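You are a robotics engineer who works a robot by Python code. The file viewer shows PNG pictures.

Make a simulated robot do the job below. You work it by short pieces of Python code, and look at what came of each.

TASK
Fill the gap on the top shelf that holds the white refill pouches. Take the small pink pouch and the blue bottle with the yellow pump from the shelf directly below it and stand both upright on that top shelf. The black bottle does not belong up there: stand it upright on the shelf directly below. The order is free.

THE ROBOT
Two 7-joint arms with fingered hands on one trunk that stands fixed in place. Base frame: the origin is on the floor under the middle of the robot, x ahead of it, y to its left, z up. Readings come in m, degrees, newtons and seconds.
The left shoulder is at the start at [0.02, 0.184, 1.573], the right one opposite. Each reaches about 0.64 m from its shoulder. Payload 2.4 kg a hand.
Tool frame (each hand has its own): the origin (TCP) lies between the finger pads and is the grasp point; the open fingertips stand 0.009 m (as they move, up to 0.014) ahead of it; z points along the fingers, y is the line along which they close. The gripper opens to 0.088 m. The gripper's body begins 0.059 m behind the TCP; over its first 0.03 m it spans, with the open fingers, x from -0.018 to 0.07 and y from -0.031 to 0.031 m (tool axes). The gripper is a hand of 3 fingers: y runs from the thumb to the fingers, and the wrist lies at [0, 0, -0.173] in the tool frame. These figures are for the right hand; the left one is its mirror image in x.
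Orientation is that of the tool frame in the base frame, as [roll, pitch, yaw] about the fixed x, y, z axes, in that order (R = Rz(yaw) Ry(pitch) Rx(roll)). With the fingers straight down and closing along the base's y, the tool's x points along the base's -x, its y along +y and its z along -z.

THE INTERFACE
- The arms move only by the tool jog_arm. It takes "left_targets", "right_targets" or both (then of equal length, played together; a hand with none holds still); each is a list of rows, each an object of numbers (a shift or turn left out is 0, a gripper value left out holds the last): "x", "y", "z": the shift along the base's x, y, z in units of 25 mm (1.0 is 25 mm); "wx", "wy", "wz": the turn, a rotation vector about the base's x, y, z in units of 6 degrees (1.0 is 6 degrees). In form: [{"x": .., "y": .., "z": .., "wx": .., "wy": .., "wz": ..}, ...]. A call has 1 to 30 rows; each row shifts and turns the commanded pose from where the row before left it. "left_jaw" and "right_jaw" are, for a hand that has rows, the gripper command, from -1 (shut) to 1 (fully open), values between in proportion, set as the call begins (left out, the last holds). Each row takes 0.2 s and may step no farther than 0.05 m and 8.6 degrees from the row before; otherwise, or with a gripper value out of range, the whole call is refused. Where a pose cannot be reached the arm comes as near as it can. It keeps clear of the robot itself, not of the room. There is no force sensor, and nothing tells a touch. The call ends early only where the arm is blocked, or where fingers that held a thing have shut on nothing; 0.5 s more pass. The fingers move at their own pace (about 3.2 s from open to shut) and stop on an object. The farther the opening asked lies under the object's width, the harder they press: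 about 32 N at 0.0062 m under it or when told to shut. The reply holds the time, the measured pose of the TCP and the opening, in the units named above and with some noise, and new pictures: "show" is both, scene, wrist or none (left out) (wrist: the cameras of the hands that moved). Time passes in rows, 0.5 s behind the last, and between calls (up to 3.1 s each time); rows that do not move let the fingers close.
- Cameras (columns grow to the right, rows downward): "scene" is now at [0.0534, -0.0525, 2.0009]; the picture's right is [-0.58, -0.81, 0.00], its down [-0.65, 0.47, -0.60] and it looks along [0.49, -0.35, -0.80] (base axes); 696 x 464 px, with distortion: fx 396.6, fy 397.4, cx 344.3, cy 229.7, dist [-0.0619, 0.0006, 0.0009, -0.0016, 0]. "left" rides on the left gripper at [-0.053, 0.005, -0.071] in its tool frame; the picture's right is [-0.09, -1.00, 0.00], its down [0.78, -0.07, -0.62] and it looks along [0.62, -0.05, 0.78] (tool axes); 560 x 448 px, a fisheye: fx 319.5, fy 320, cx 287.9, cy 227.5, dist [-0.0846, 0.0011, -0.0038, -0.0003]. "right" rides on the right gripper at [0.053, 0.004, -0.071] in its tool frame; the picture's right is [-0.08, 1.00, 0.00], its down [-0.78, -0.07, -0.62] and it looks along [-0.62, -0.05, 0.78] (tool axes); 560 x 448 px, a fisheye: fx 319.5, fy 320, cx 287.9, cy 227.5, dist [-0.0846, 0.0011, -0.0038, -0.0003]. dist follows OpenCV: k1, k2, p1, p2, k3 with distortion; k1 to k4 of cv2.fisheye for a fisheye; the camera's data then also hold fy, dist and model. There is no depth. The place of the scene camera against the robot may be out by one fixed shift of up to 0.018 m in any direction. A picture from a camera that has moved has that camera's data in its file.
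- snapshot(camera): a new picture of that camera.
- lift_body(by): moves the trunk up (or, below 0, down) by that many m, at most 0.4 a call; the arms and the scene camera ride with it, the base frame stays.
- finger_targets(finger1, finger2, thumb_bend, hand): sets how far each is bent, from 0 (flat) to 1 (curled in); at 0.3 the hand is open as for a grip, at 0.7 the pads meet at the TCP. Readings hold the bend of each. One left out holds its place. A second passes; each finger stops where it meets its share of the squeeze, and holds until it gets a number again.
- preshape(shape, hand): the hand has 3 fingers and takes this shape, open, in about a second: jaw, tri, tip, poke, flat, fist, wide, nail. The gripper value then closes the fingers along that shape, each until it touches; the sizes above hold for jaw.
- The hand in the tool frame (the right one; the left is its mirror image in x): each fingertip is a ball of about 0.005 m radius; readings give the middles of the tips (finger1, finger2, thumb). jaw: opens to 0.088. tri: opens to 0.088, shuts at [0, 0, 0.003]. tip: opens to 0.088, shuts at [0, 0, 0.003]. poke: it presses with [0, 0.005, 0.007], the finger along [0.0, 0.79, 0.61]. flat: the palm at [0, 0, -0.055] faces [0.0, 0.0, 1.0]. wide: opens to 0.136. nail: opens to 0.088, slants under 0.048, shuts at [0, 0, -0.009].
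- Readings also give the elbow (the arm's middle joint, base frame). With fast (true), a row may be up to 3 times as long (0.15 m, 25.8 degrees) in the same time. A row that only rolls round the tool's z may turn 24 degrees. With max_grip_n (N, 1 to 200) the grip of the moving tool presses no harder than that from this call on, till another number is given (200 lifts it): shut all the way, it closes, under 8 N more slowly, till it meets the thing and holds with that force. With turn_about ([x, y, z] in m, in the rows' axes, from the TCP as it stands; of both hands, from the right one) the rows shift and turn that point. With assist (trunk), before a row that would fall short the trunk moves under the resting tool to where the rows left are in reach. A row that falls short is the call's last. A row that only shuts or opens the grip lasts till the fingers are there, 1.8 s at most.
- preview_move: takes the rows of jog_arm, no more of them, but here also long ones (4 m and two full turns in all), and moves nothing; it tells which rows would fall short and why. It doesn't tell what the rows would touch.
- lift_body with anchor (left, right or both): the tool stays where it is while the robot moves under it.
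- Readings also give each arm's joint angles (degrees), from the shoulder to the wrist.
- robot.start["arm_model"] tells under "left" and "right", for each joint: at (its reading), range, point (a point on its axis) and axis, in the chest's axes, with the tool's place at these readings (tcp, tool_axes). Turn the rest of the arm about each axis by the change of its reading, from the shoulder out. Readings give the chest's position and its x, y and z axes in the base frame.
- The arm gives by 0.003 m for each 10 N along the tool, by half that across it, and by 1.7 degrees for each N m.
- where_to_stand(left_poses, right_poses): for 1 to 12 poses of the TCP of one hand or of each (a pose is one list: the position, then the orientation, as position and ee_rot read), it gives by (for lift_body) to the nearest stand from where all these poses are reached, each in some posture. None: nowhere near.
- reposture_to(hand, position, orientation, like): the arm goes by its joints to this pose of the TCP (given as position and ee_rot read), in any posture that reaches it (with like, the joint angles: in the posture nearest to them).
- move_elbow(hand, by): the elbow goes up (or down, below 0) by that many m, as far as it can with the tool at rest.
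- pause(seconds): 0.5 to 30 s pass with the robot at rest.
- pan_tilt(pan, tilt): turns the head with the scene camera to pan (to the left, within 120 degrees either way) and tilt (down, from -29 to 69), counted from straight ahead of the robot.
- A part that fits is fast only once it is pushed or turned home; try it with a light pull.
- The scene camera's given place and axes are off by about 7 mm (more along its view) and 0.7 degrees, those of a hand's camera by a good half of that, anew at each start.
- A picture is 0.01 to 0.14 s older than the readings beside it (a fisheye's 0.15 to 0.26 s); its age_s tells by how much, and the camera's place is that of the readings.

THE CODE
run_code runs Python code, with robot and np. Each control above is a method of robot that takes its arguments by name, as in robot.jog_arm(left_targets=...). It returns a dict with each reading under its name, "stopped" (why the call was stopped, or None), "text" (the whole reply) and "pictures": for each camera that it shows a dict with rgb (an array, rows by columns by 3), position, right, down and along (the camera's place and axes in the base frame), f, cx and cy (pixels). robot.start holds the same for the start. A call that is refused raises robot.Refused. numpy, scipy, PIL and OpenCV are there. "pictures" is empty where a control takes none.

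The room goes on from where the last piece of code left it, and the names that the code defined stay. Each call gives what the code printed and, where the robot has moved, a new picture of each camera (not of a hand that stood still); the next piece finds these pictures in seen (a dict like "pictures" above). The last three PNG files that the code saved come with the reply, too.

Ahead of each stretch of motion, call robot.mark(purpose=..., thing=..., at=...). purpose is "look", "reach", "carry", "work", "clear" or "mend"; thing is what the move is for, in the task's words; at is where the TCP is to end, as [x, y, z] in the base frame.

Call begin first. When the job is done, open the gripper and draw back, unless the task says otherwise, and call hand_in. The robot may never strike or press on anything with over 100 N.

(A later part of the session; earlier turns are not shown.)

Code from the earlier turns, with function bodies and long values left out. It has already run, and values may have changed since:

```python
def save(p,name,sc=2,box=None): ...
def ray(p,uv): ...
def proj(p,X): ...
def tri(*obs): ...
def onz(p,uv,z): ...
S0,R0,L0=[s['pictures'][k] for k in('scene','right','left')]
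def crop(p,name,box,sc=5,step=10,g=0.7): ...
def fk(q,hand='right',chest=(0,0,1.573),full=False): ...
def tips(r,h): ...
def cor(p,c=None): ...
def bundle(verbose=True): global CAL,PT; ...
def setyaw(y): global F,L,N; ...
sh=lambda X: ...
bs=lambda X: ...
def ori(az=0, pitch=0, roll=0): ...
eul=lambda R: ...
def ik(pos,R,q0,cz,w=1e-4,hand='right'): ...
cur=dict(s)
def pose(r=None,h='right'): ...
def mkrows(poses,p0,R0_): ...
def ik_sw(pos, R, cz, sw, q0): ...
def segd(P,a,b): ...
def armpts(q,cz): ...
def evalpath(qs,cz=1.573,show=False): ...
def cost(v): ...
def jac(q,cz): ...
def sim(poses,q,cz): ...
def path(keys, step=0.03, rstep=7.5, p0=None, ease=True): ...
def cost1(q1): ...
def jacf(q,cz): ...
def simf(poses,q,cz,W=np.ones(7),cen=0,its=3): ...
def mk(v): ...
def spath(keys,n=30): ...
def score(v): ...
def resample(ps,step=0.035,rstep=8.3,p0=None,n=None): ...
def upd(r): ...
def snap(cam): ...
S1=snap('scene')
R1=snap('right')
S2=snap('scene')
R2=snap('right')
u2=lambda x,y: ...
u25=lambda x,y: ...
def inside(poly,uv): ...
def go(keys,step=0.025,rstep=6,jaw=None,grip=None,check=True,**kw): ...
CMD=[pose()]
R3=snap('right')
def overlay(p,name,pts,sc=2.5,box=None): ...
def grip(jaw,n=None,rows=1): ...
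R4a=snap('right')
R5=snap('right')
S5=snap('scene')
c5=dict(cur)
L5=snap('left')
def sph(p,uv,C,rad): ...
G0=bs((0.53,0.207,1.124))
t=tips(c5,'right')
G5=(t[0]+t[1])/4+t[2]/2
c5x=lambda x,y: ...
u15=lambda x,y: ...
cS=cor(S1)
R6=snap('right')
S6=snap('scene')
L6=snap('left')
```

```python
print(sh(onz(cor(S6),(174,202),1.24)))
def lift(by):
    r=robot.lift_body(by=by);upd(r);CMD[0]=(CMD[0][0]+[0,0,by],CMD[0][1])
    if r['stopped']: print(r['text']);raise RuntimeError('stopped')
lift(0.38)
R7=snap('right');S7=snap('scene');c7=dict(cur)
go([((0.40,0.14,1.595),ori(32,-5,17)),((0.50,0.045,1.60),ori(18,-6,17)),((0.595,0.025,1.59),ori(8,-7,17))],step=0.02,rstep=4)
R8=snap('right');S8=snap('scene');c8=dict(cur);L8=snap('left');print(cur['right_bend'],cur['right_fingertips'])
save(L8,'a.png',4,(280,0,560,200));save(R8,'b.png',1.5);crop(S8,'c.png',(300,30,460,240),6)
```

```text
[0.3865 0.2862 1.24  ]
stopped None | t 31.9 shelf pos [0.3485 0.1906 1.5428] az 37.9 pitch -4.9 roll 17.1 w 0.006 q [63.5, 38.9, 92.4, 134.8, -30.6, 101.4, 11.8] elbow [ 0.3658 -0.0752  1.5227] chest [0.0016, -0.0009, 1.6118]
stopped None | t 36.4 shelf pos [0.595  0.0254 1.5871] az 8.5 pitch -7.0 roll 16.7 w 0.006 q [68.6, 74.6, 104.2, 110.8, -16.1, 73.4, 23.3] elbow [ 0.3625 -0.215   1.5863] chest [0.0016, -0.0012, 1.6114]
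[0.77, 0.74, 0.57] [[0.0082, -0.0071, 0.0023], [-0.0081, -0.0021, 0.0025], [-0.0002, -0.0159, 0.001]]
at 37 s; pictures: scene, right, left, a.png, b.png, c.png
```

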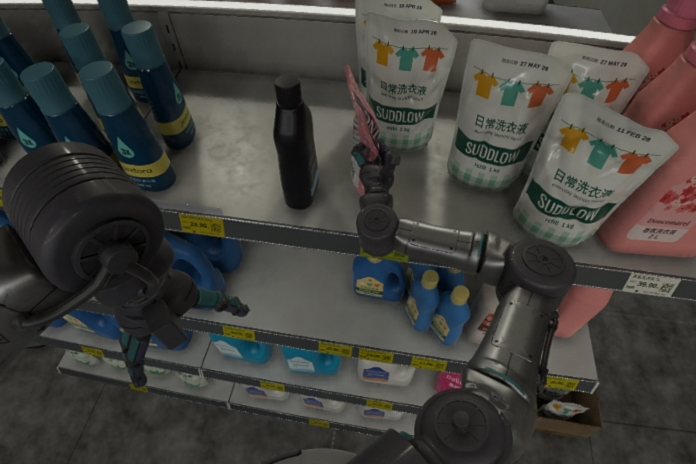

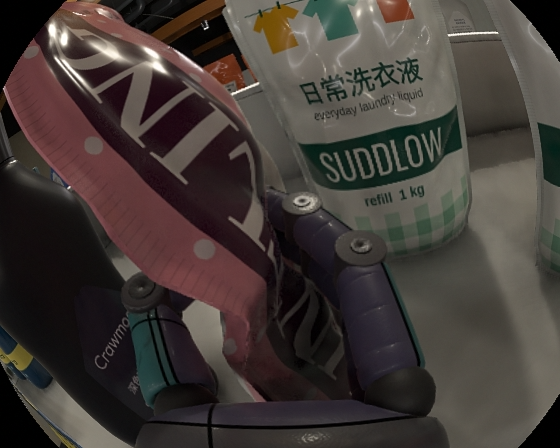

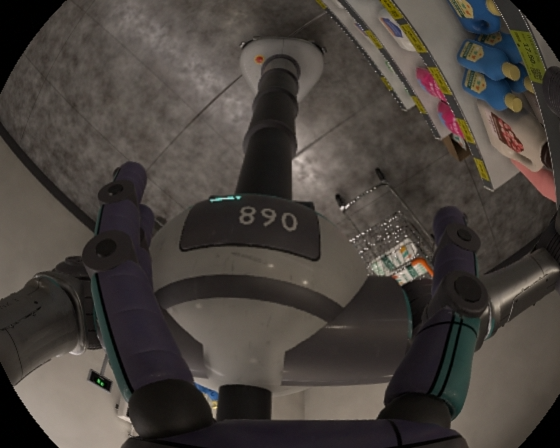

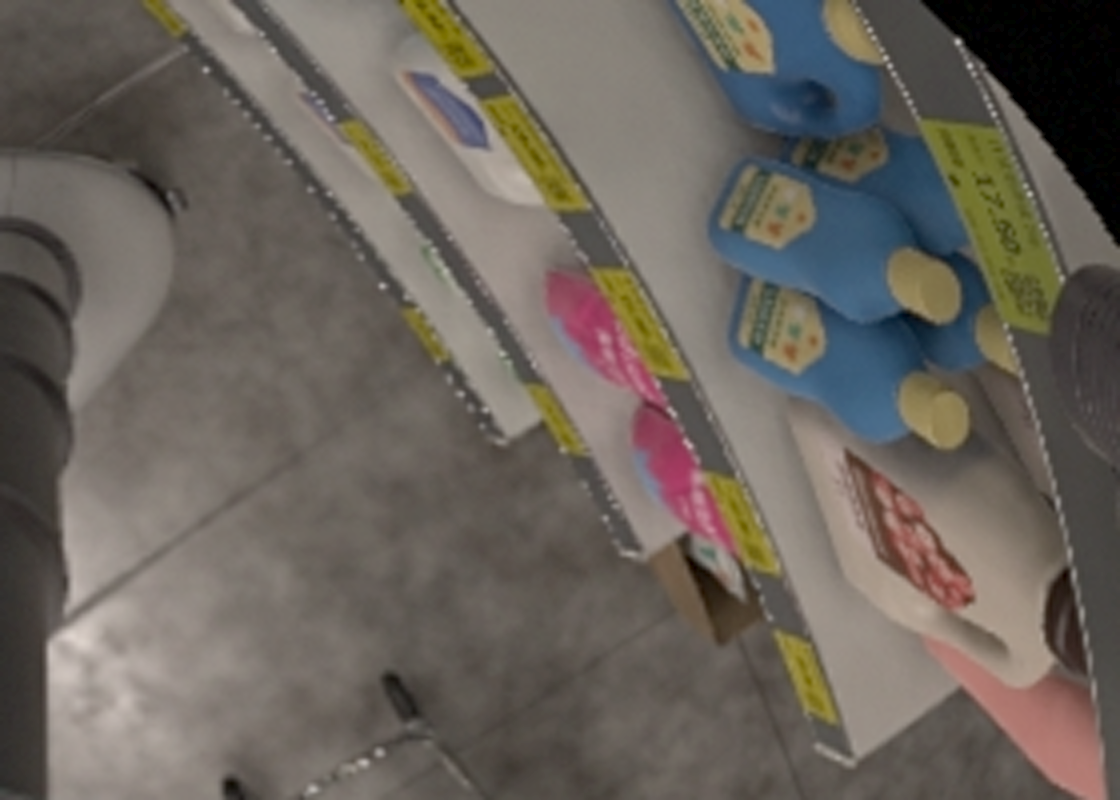

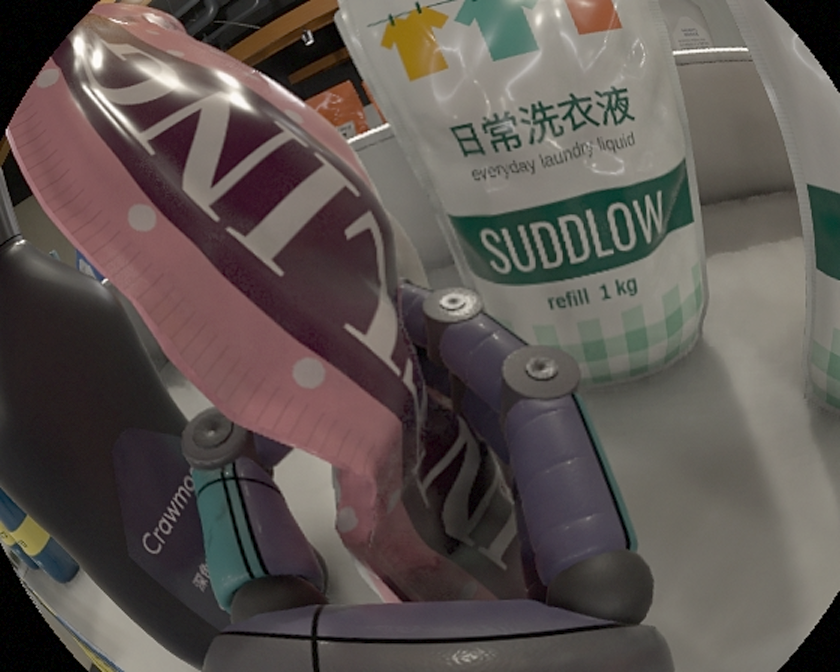

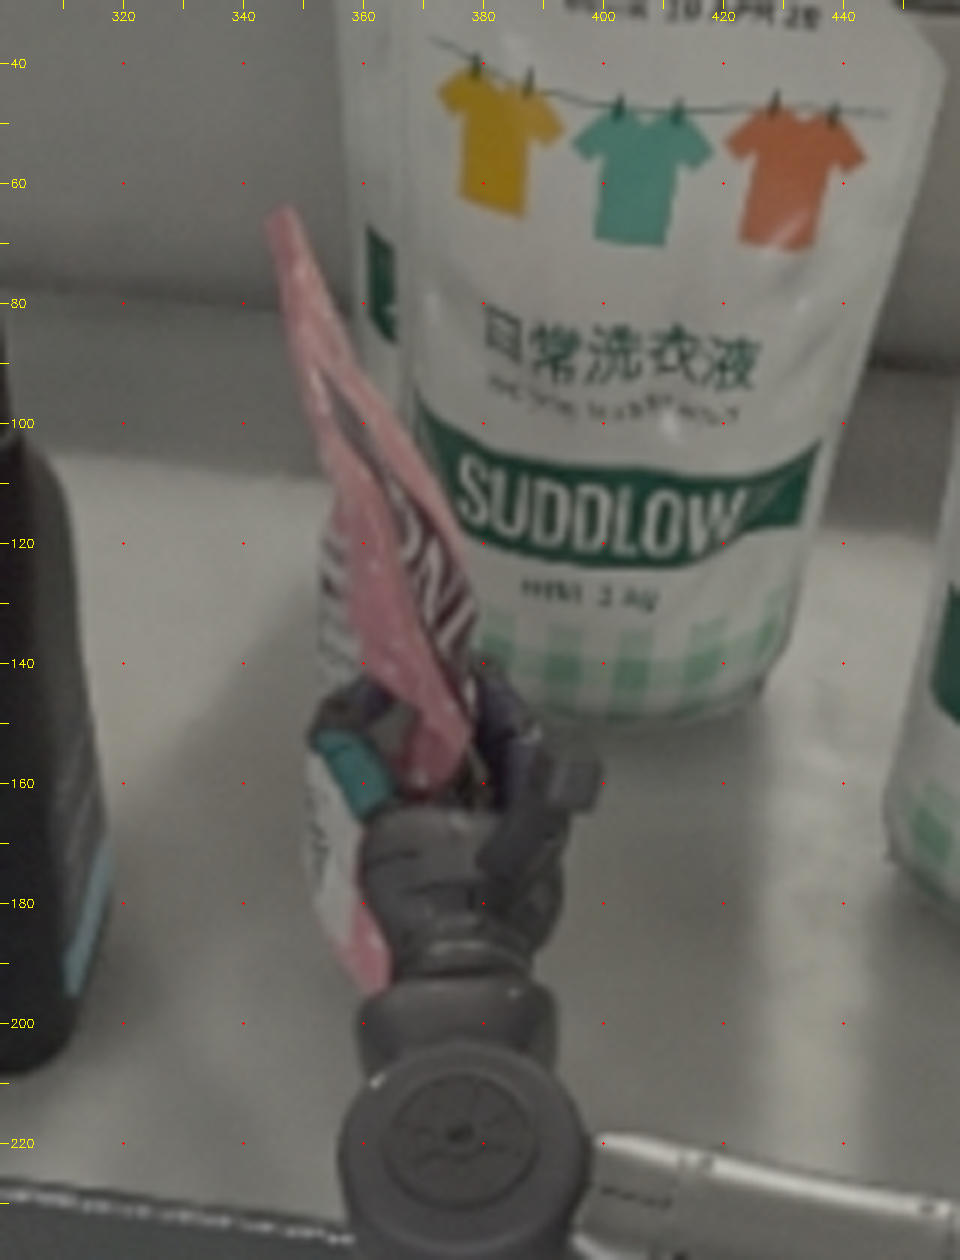

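```python
t=tips(c8,'right');G8=(t[0]+t[1])/4+t[2]/2;print(sh(G8))
for k,uv in[('pouch bot near',(363,196)),('pouch top near',(355,110)),('pouch top far',(346,64)),('pouch band top',(353,90))]:
    print(k,sh(PT[k]-G0),[x-sh(G8) for x in sph(S8,uv,G8,np.linalg.norm(PT[k]-G0))])
# pouch model about the grip point
M=[]
for z,hw,hl,nc in[(1.022,0.022,0.047,0.538),(1.05,0.030,0.05,0.538),(1.08,0.031,0.053,0.538)]:
    for a in np.linspace(0,2*np.pi,24,endpoint=False):
        dn=hl*np.cos(a);M.append((nc+dn,0.208+hw*np.sin(a)*abs(np.sin(a))**.3+dn*0.12,z))
M=np.array(M+[sh(PT[k]) for k in('pouch top near','pouch top far','pouch band top')])-sh(G0)
overlay(S8,'a.png',M+sh(G8),6,(300,30,460,240))
overlay(R8,'b.png',M+sh(G8),2)
overlay(S2,'c.png',M+sh(G0),6,(200,90,340,260))
```

```text
[0.5949 0.0353 1.5902]
pouch bot near [-0.0392 -0.0046 -0.1025] [array([-0.107 , -0.0038, -0.0243]), array([-0.0387,  0.0038, -0.1027])]
pouch top near [-0.0525  0.0014  0.1246] [array([-0.0739,  0.0159,  0.1121]), array([ 0.1223,  0.0449, -0.0362])]
pouch top far [0.0658 0.01   0.1083] [array([0.0395, 0.0478, 0.1109]), array([0.067 , 0.0526, 0.0943])]
pouch band top [-0.0159  0.007   0.1159] [array([-0.0269,  0.0262,  0.111 ]), array([0.1056, 0.0467, 0.0202])]
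at 37 s; pictures: a.png, b.png, c.png
```

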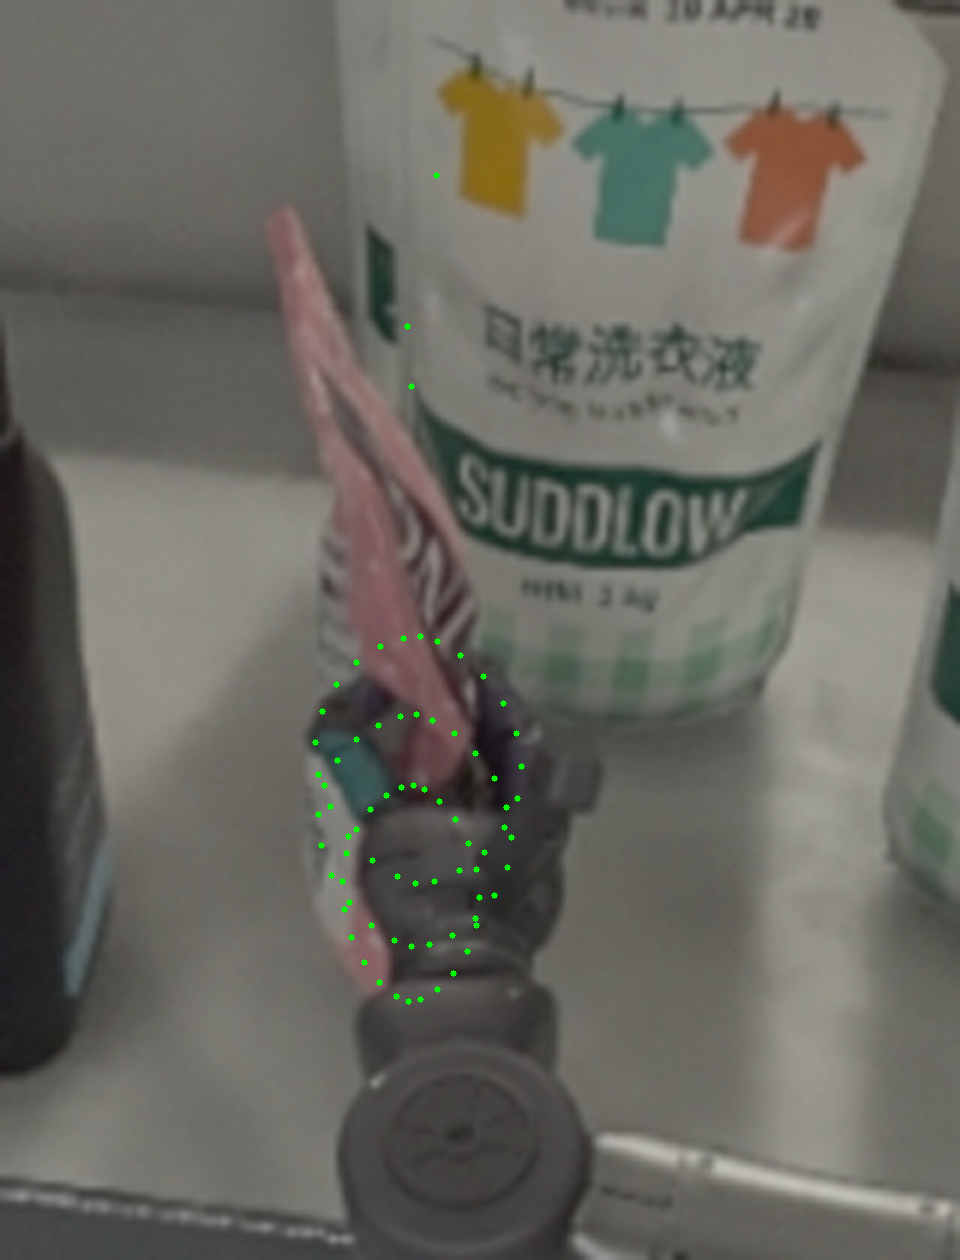

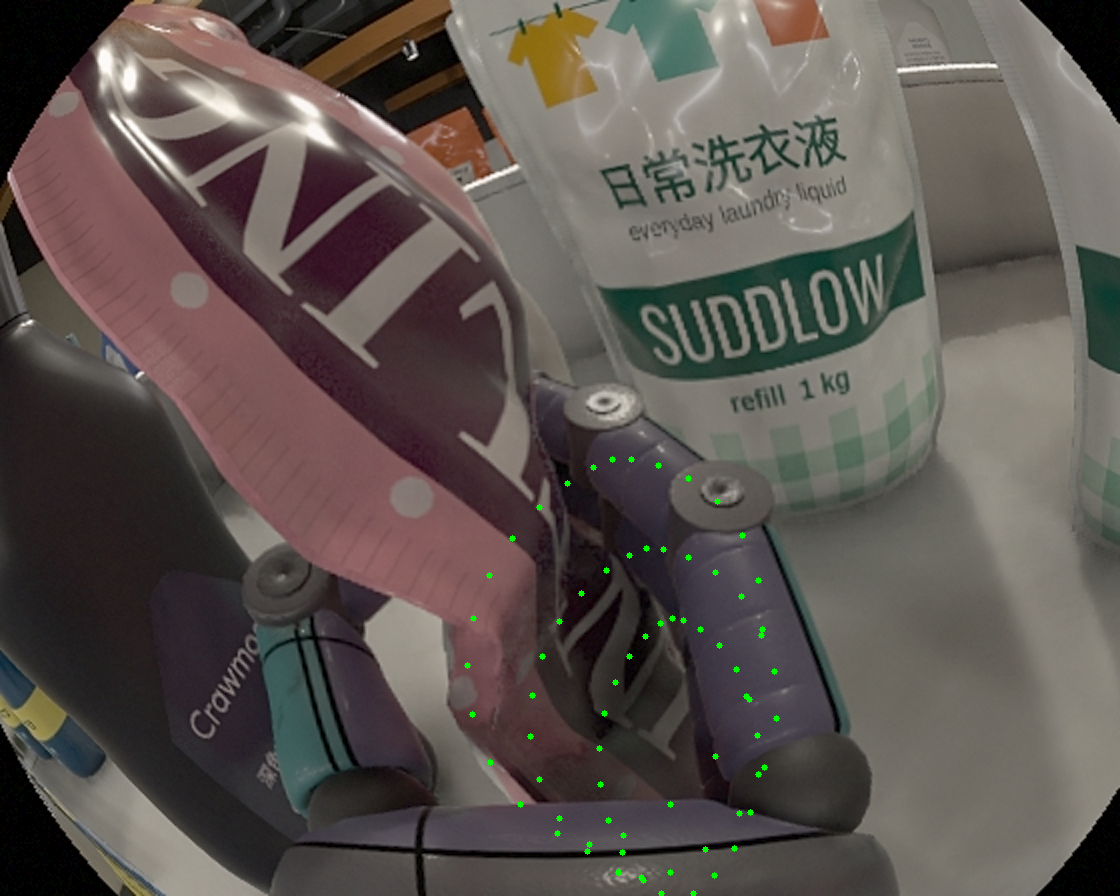

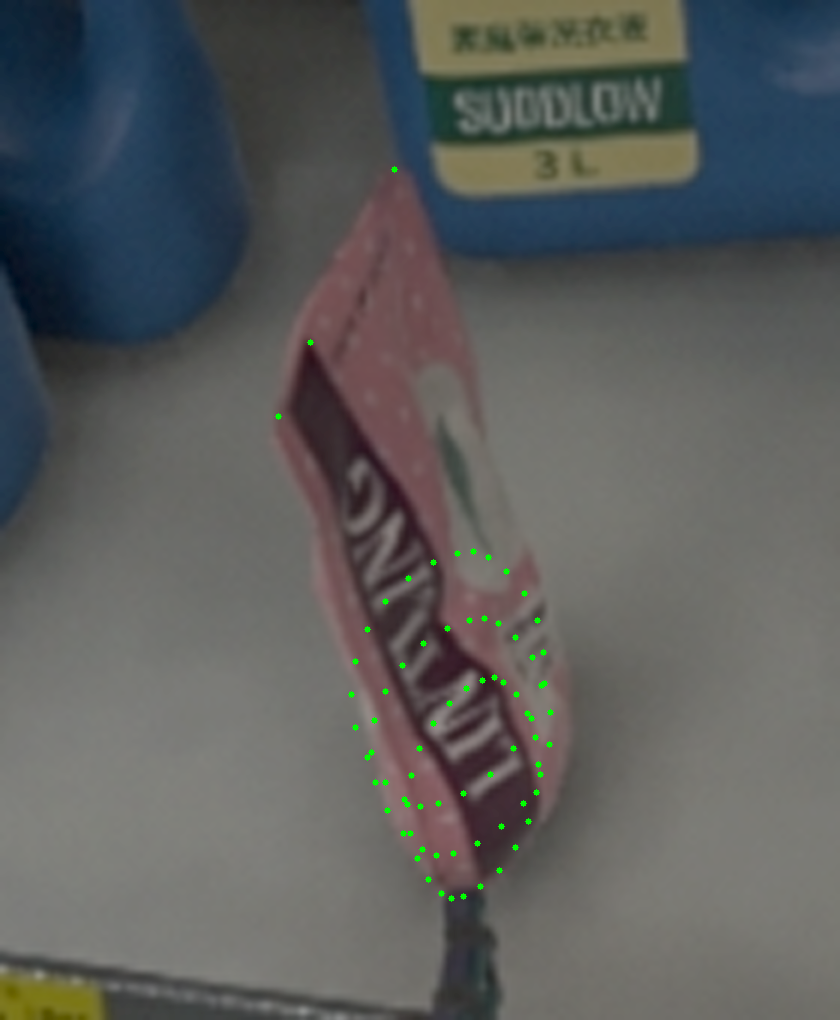

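```python
go([((0.595,0.025,1.551),ori(8,-6,16))],step=0.009)
S9a=snap('scene');R9a=snap('right')
robot.mark(purpose='clear',thing='small pink pouch',at=[float(x) for x in bs((0.595,0.037,1.552))])
go([((0.595,0.037,1.552),ori(8,-4,8))],step=0.002,rstep=1.2,jaw=0.35)
S9=snap('scene');R9=snap('right');c9=dict(cur);print(cur['right_bend'],cur['right_fingertips'])
crop(S9a,'a.png',(300,30,460,240),4);save(R9,'b.png',1.5);crop(S9,'c.png',(300,30,460,240),4)
```

```text
stopped None | t 42.1 shelf pos [0.5926 0.0238 1.551 ] az 8.0 pitch -6.3 roll 16.3 w 0.006 q [64.9, 73.3, 100.6, 108.6, -20.7, 74.5, 29.0] elbow [ 0.3626 -0.2078  1.5756] chest [-0.0001, 0.0001, 1.6118]
stopped None | t 44.9 shelf pos [0.5937 0.0363 1.5517] az 8.0 pitch -4.1 roll 8.1 w 0.0609 q [67.8, 70.9, 99.5, 107.9, -17.2, 75.3, 18.4] elbow [ 0.3695 -0.2013  1.5746] chest [0.0002, 0.0, 1.6117]
[0.43, 0.43, 0.42] [[0.008, 0.0344, 0.0042], [-0.0081, 0.0355, 0.0043], [0.0002, -0.0361, 0.0028]]
at 45 s; pictures: scene, right, a.png, b.png, c.png
```

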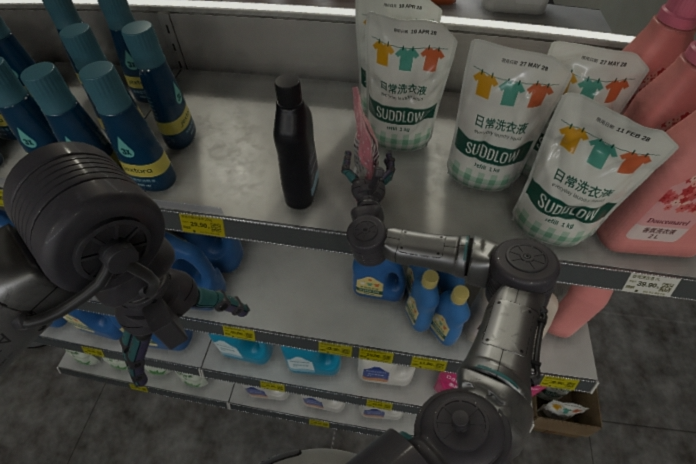

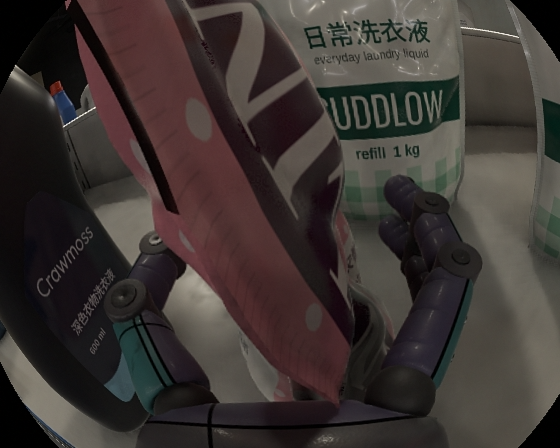

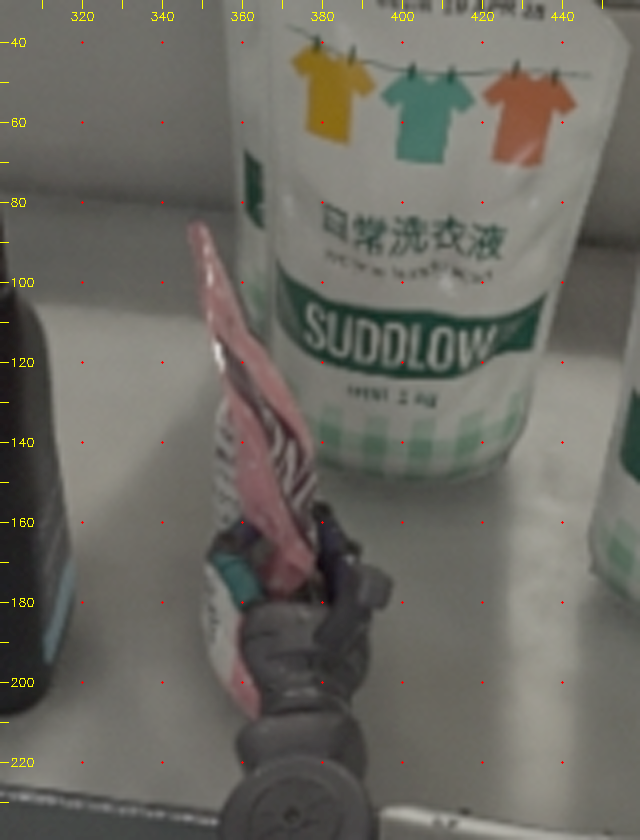

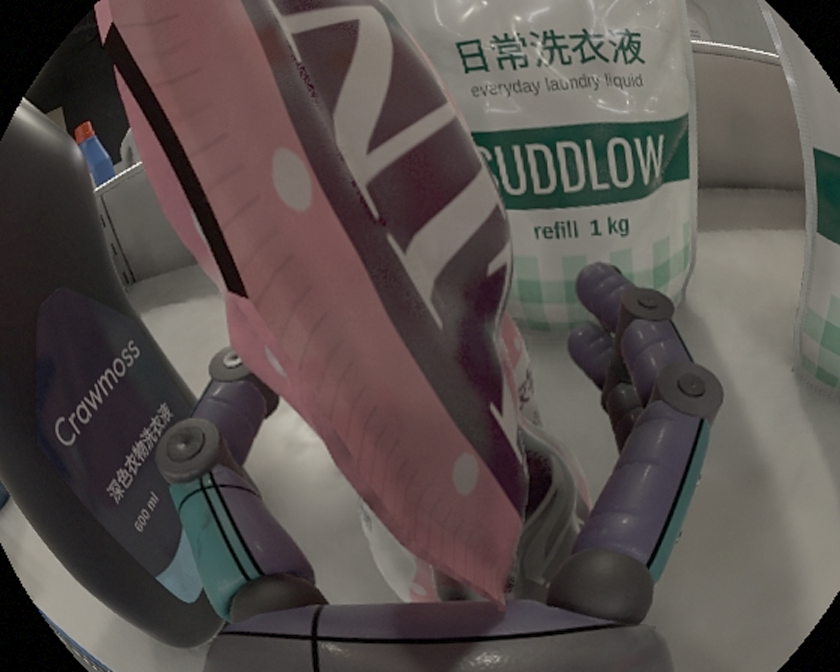

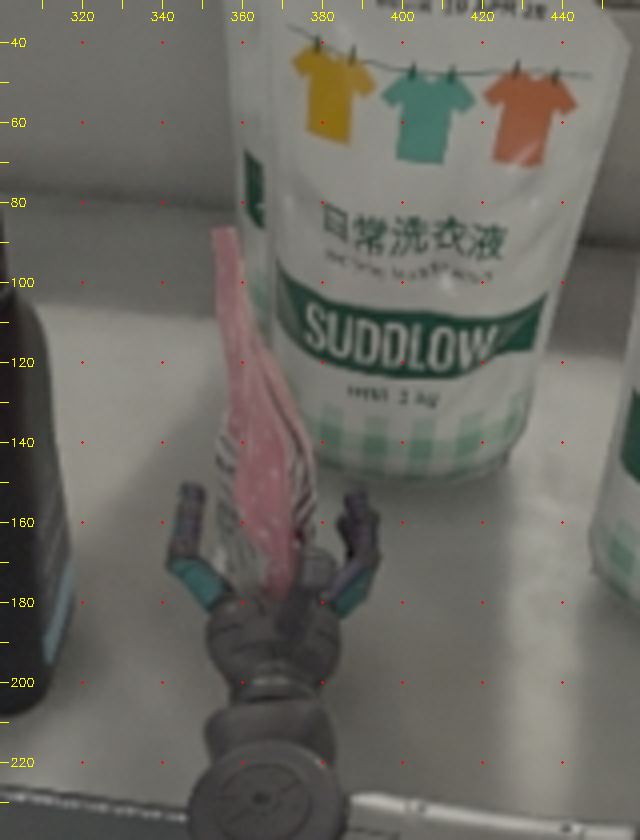

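```python
bp=[(S0,[(270,56),(275,50.5),(284,49),(293,51),(297,56),(299,77),(302,83),(309,91),(312,115),(316,145),(317.5,165),(311,188),(305,193),(296,195),(287,192.5),(282,187),(277,155),(273,128),(270,114),(270.5,97),(273,80)]),
(R0,[(322,243.5),(330,246),(335,252),(340,280),(341.5,315),(348,341),(346,352),(334,376),(332,380),(333,440),(301,440),(301.5,384),(299,381),(285,363),(283,352),(284.5,325),(282,290),(283,270),(287,264),(308,247),(314,244)]),
(R1,[u25(*x) for x in[(1075,-500),(1053,0),(1040,170),(1034,255),(1042,285),(1075,313),(1130,333),(1170,332),(1190,315),(1203,255),(1220,180),(1234,0),(1260,-500)]])]
ns=np.arange(0.52,0.68,0.002);ls=np.arange(0.10,0.23,0.001);zs=np.arange(1.455,1.72,0.02)
G=np.stack(np.meshgrid(ns,ls,zs,indexing='ij'),-1).reshape(-1,3);ok=np.ones(len(G),bool)
for p,pl in bp: ok&=inside(pl,proj(cor(p),bs(G)))
for z in zs:
    g=G[ok&(abs(G[:,2]-z)<1e-4)]
    if len(g):
        o='z %.3f n %.3f..%.3f'%(z,g[:,0].min(),g[:,0].max())
        for n_ in(0.55,0.57,0.59,0.61):
            h=g[abs(g[:,0]-n_)<1e-4]
            if len(h):o+=' | n%.2f l %.3f..%.3f'%(n_,h[:,1].min(),h[:,1].max())
        print(o)
print(sh([onz(cor(S0),uv,1.448) for uv in[(296,195),(282,186),(311,187),(317,166)]]),sh([onz(cor(R0),uv,1.448) for uv in[(322,243.5),(335,252),(308,247),(287,264)]]),sh([onz(cor(R1),u25(*uv),1.448) for uv in[(1042,285),(1075,313),(1130,333),(1170,332),(1190,315)]]))
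for z in(1.66,1.68,1.70):print(sh(onz(cor(S0),(283.5,56),z)))
print([ (sh(x[0]),x[1]) for x in [tri((cor(S0),(310.5,180.5)),(cor(R0),(310,255))),tri((cor(S0),(316.5,163)),(cor(R0),(284,274)))]])
```

```text
z 1.455 n 0.532..0.680 | n0.55 l 0.140..0.187 | n0.57 l 0.139..0.193 | n0.59 l 0.139..0.196 | n0.61 l 0.141..0.200
z 1.475 n 0.520..0.680 | n0.55 l 0.136..0.190 | n0.57 l 0.134..0.193 | n0.59 l 0.133..0.197 | n0.61 l 0.138..0.200
z 1.495 n 0.520..0.680 | n0.55 l 0.135..0.190 | n0.57 l 0.134..0.194 | n0.59 l 0.132..0.197 | n0.61 l 0.137..0.200
z 1.515 n 0.520..0.680 | n0.55 l 0.135..0.190 | n0.57 l 0.134..0.193 | n0.59 l 0.133..0.197 | n0.61 l 0.138..0.200
z 1.535 n 0.520..0.680 | n0.55 l 0.136..0.189 | n0.57 l 0.135..0.193 | n0.59 l 0.133..0.196 | n0.61 l 0.140..0.199
z 1.555 n 0.520..0.680 | n0.55 l 0.136..0.188 | n0.57 l 0.134..0.192 | n0.59 l 0.133..0.195 | n0.61 l 0.141..0.198
z 1.575 n 0.520..0.680 | n0.55 l 0.134..0.187 | n0.57 l 0.133..0.190 | n0.59 l 0.132..0.194 | n0.61 l 0.142..0.197
z 1.595 n 0.520..0.670 | n0.55 l 0.132..0.185 | n0.57 l 0.131..0.189 | n0.59 l 0.133..0.192 | n0.61 l 0.141..0.195
z 1.615 n 0.520..0.652 | n0.55 l 0.129..0.183 | n0.57 l 0.128..0.186 | n0.59 l 0.134..0.189 | n0.61 l 0.141..0.193
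z 1.635 n 0.520..0.636 | n0.55 l 0.124..0.179 | n0.57 l 0.128..0.183 | n0.59 l 0.134..0.187 | n0.61 l 0.152..0.190
z 1.655 n 0.520..0.630 | n0.55 l 0.123..0.172 | n0.57 l 0.132..0.179 | n0.59 l 0.146..0.183 | n0.61 l 0.172..0.187
z 1.675 n 0.520..0.624 | n0.55 l 0.131..0.163 | n0.57 l 0.141..0.175 | n0.59 l 0.153..0.179 | n0.61 l 0.172..0.183
z 1.695 n 0.520..0.604 | n0.55 l 0.135..0.161 | n0.57 l 0.141..0.170 | n0.59 l 0.153..0.174
z 1.715 n 0.520..0.570 | n0.55 l 0.135..0.159 | n0.57 l 0.158..0.158
[[0.5375 0.1616 1.448 ]
 [0.5551 0.1933 1.448 ]
 [0.5616 0.1387 1.448 ]
 [0.6178 0.1394 1.448 ]] [[0.5376 0.1547 1.448 ]
 [0.5366 0.1833 1.448 ]
 [0.5571 0.1433 1.448 ]
 [0.6067 0.1433 1.448 ]] [[0.5531 0.1858 1.448 ]
 [0.5409 0.172  1.448 ]
 [0.5409 0.1532 1.448 ]
 [0.5524 0.1401 1.448 ]
 [0.5719 0.1336 1.448 ]]
[0.6443 0.1867 1.66  ]
[0.6107 0.1748 1.68  ]
[0.5771 0.1629 1.7   ]
[(array([0.5442, 0.1328, 1.4842]), [0.0003, 0.0003]), (array([0.6051, 0.1366, 1.4722]), [0.0026, 0.0026])]
at 45 s; pictures: none, as the robot has not moved
```

```python
robot.mark(purpose='clear',thing='small pink pouch',at=[float(x) for x in bs((0.515,0.027,1.555))])
go([((0.515,0.027,1.555),ori(8,0,0))],step=0.014,rstep=3,jaw=1)
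S10=snap('scene');R10=snap('right');c10=dict(cur)
save(R10,'b.png',2);crop(S10,'c.png',(260,30,460,240),4)
```

```text
stopped None | t 47.5 shelf pos [0.5142 0.0257 1.5528] az 8.1 pitch -0.3 roll 0.1 w 0.088 q [68.7, 76.1, 96.8, 131.6, -12.9, 93.3, 7.0] elbow [ 0.3594 -0.2199  1.5841] chest [0.0003, 0.0, 1.6117]
at 47 s; pictures: scene, right, b.png, c.png
```

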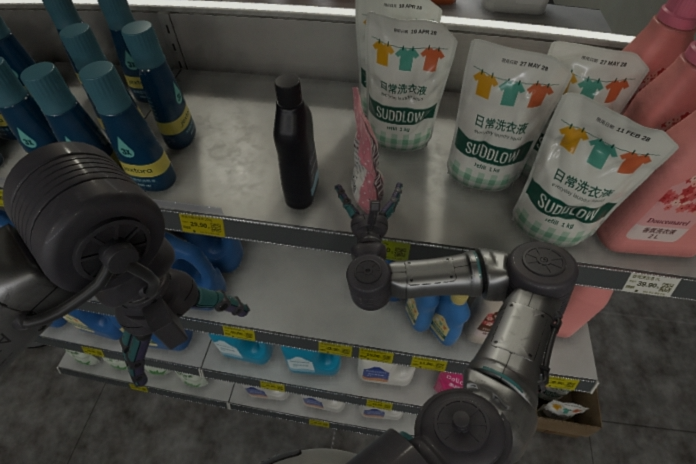

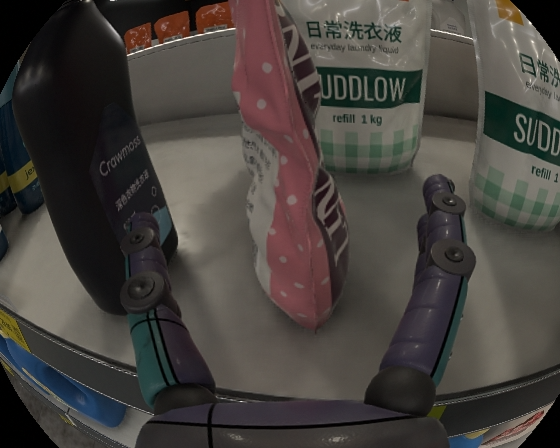

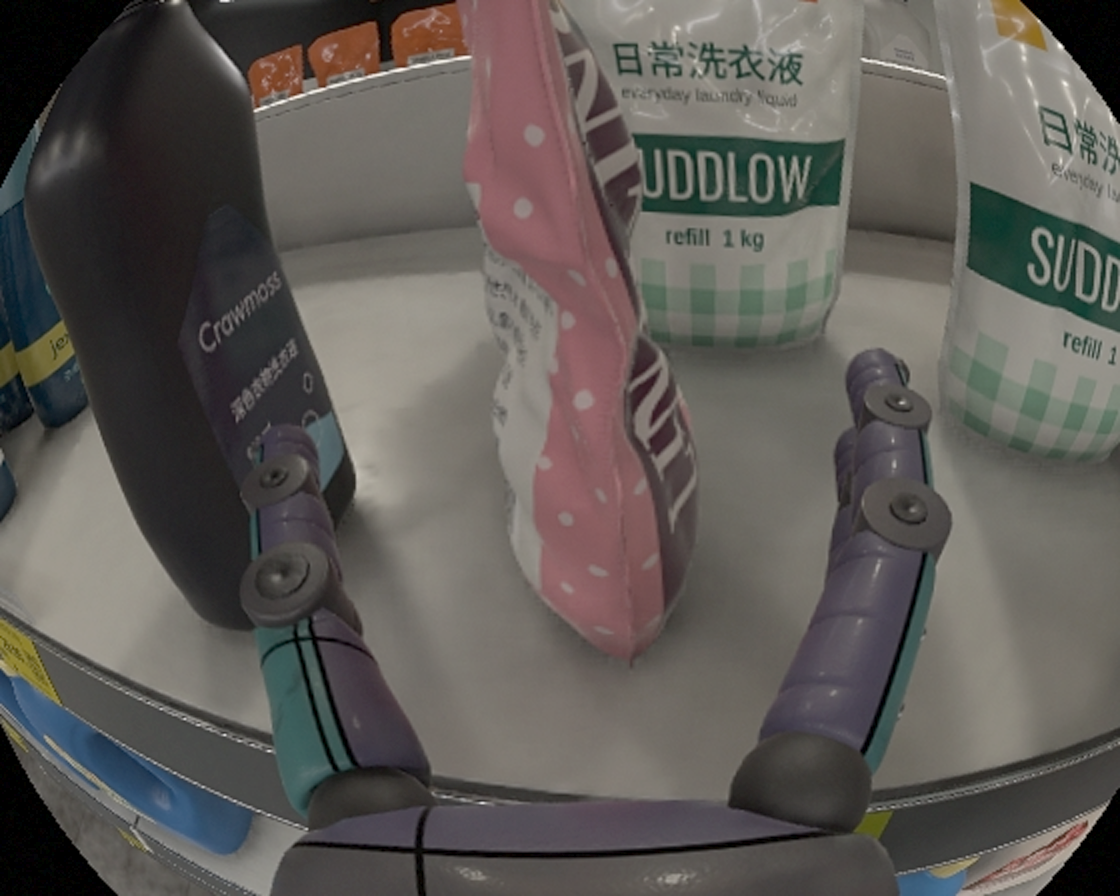

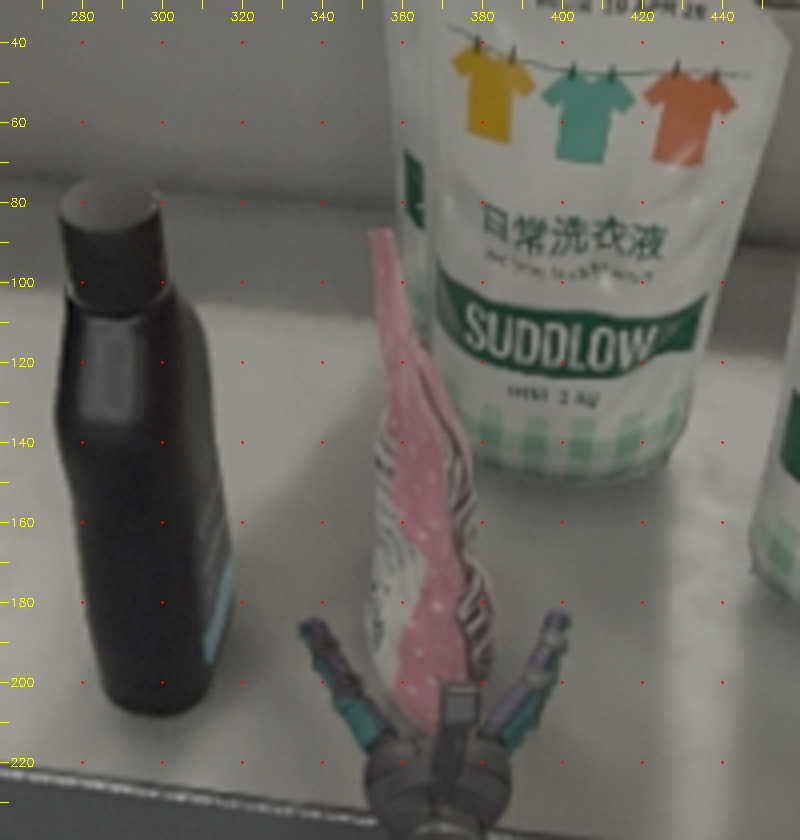

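```python
print(sh(onz(cor(R10),(316,331),1.448)))
robot.mark(purpose='reach',thing='black bottle',at=[float(x) for x in bs((0.579,0.163,1.57))])
go([((0.488,0.05,1.56),ori(8,0)),((0.485,0.135,1.568),ori(4,0)),((0.515,0.160,1.57),ori(3,0))],step=0.022)
S11=snap('scene');R11=snap('right');c11=dict(cur)
pts=[(0.579,0.163+d,1.57) for d in(-0.044,-0.028,0,0.028,0.044)]+[(0.538,0.161,1.448)]
overlay(R11,'a.png',pts,2);overlay(S11,'b.png',pts,5,(240,60,400,260))
```

```text
[0.5464 0.0203 1.448 ]
stopped None | t 49.9 shelf pos [0.5149 0.1579 1.5685] az 3.1 pitch -0.1 roll 0.2 w 0.088 q [74.4, 39.7, 100.3, 101.7, -12.3, 102.9, -2.7] elbow [ 0.378  -0.068   1.5638] chest [-0.0003, -0.0006, 1.6132]
at 50 s; pictures: scene, right, a.png, b.png
```

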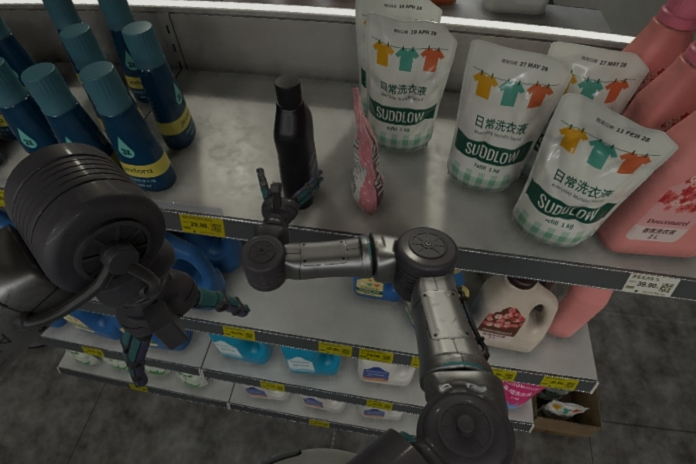

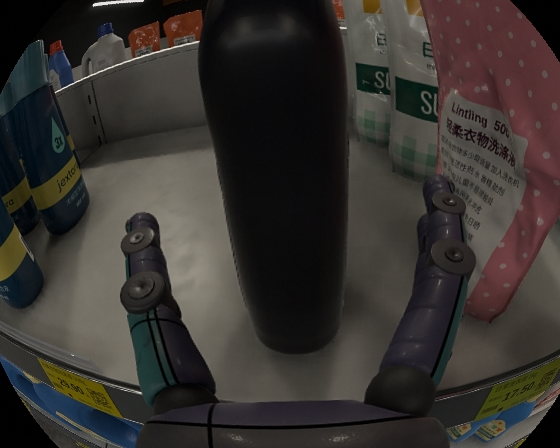

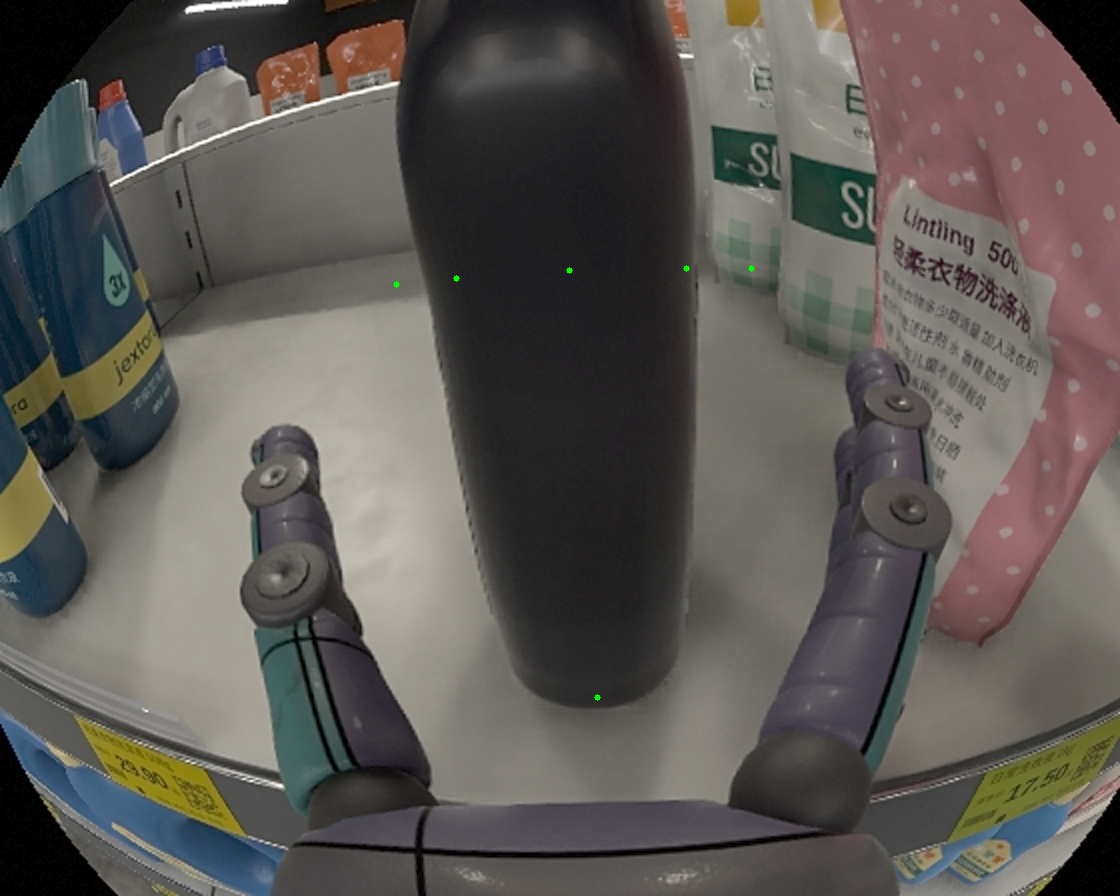

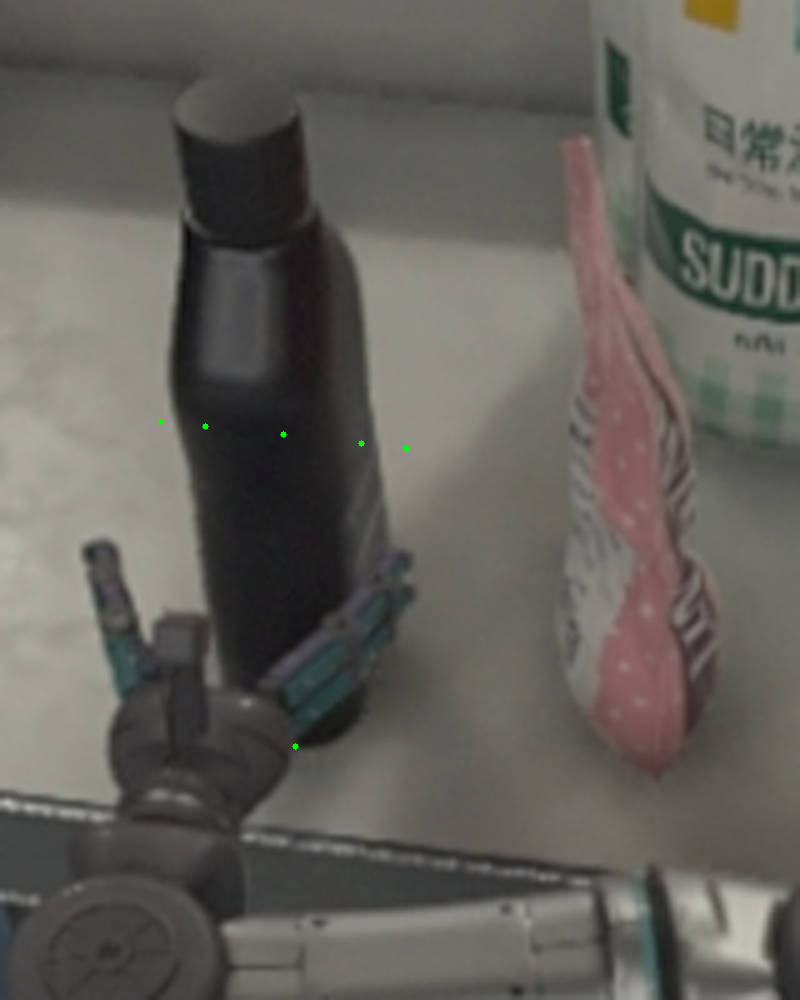

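```python
go([((0.575,0.1635,1.57),ori(3,0))],step=0.02)
grip(-1,32)
R12a=snap('right');S12a=snap('scene');c12a=dict(cur)
if 0.04<cur['right_width']<0.07:
    robot.mark(purpose='carry',thing='black bottle',at=[float(x) for x in bs((0.55,0.235,1.143))])
    go([((0.574,0.1635,1.58),ori(3,0)),((0.56,0.164,1.597),ori(3,0))],step=0.01)
R12=snap('right');S12=snap('scene');c12=dict(cur);print(cur['right_bend'],cur['right_fingertips'])
save(np.hstack([R12a['rgb'],R12['rgb']]),'a.png',1.4);save(np.hstack([S12a['rgb'][50:260,240:400],S12['rgb'][50:260,240:400]]),'b.png',4)
```

```text
stopped None | t 51.4 shelf pos [0.5745 0.1608 1.5682] az 3.1 pitch 0.0 roll -0.0 w 0.088 q [76.3, 39.6, 100.3, 85.9, -10.6, 87.5, -0.7] elbow [ 0.3798 -0.0703  1.5704] chest [-0.0002, -0.0007, 1.6133]
stopped None | t 53.7 shelf pos [0.5745 0.1611 1.5683] az 3.1 pitch 0.0 roll -0.0 w 0.0475 q [76.4, 39.5, 100.3, 85.8, -10.6, 87.5, -0.7] elbow [ 0.3798 -0.0703  1.5704] chest [0.0, -0.0007, 1.6133]
[0.49, 0.49, 0.49] [[0.0078, 0.0289, 0.0029], [-0.0074, 0.0296, 0.0027], [0.0, -0.0313, 0.0017]]
stopped None | t 55.8 shelf pos [0.5598 0.1639 1.5933] az 3.2 pitch 0.1 roll -0.0 w 0.0475 q [78.5, 39.6, 102.9, 90.6, -9.0, 91.7, -5.6] elbow [ 0.3775 -0.0632  1.5769] chest [0.0009, -0.0005, 1.6129]
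[0.49, 0.49, 0.5] [[0.0078, 0.0289, 0.0029], [-0.0074, 0.0296, 0.0027], [0.0, -0.0313, 0.0017]]
at 56 s; pictures: scene, right, a.png, b.png
```

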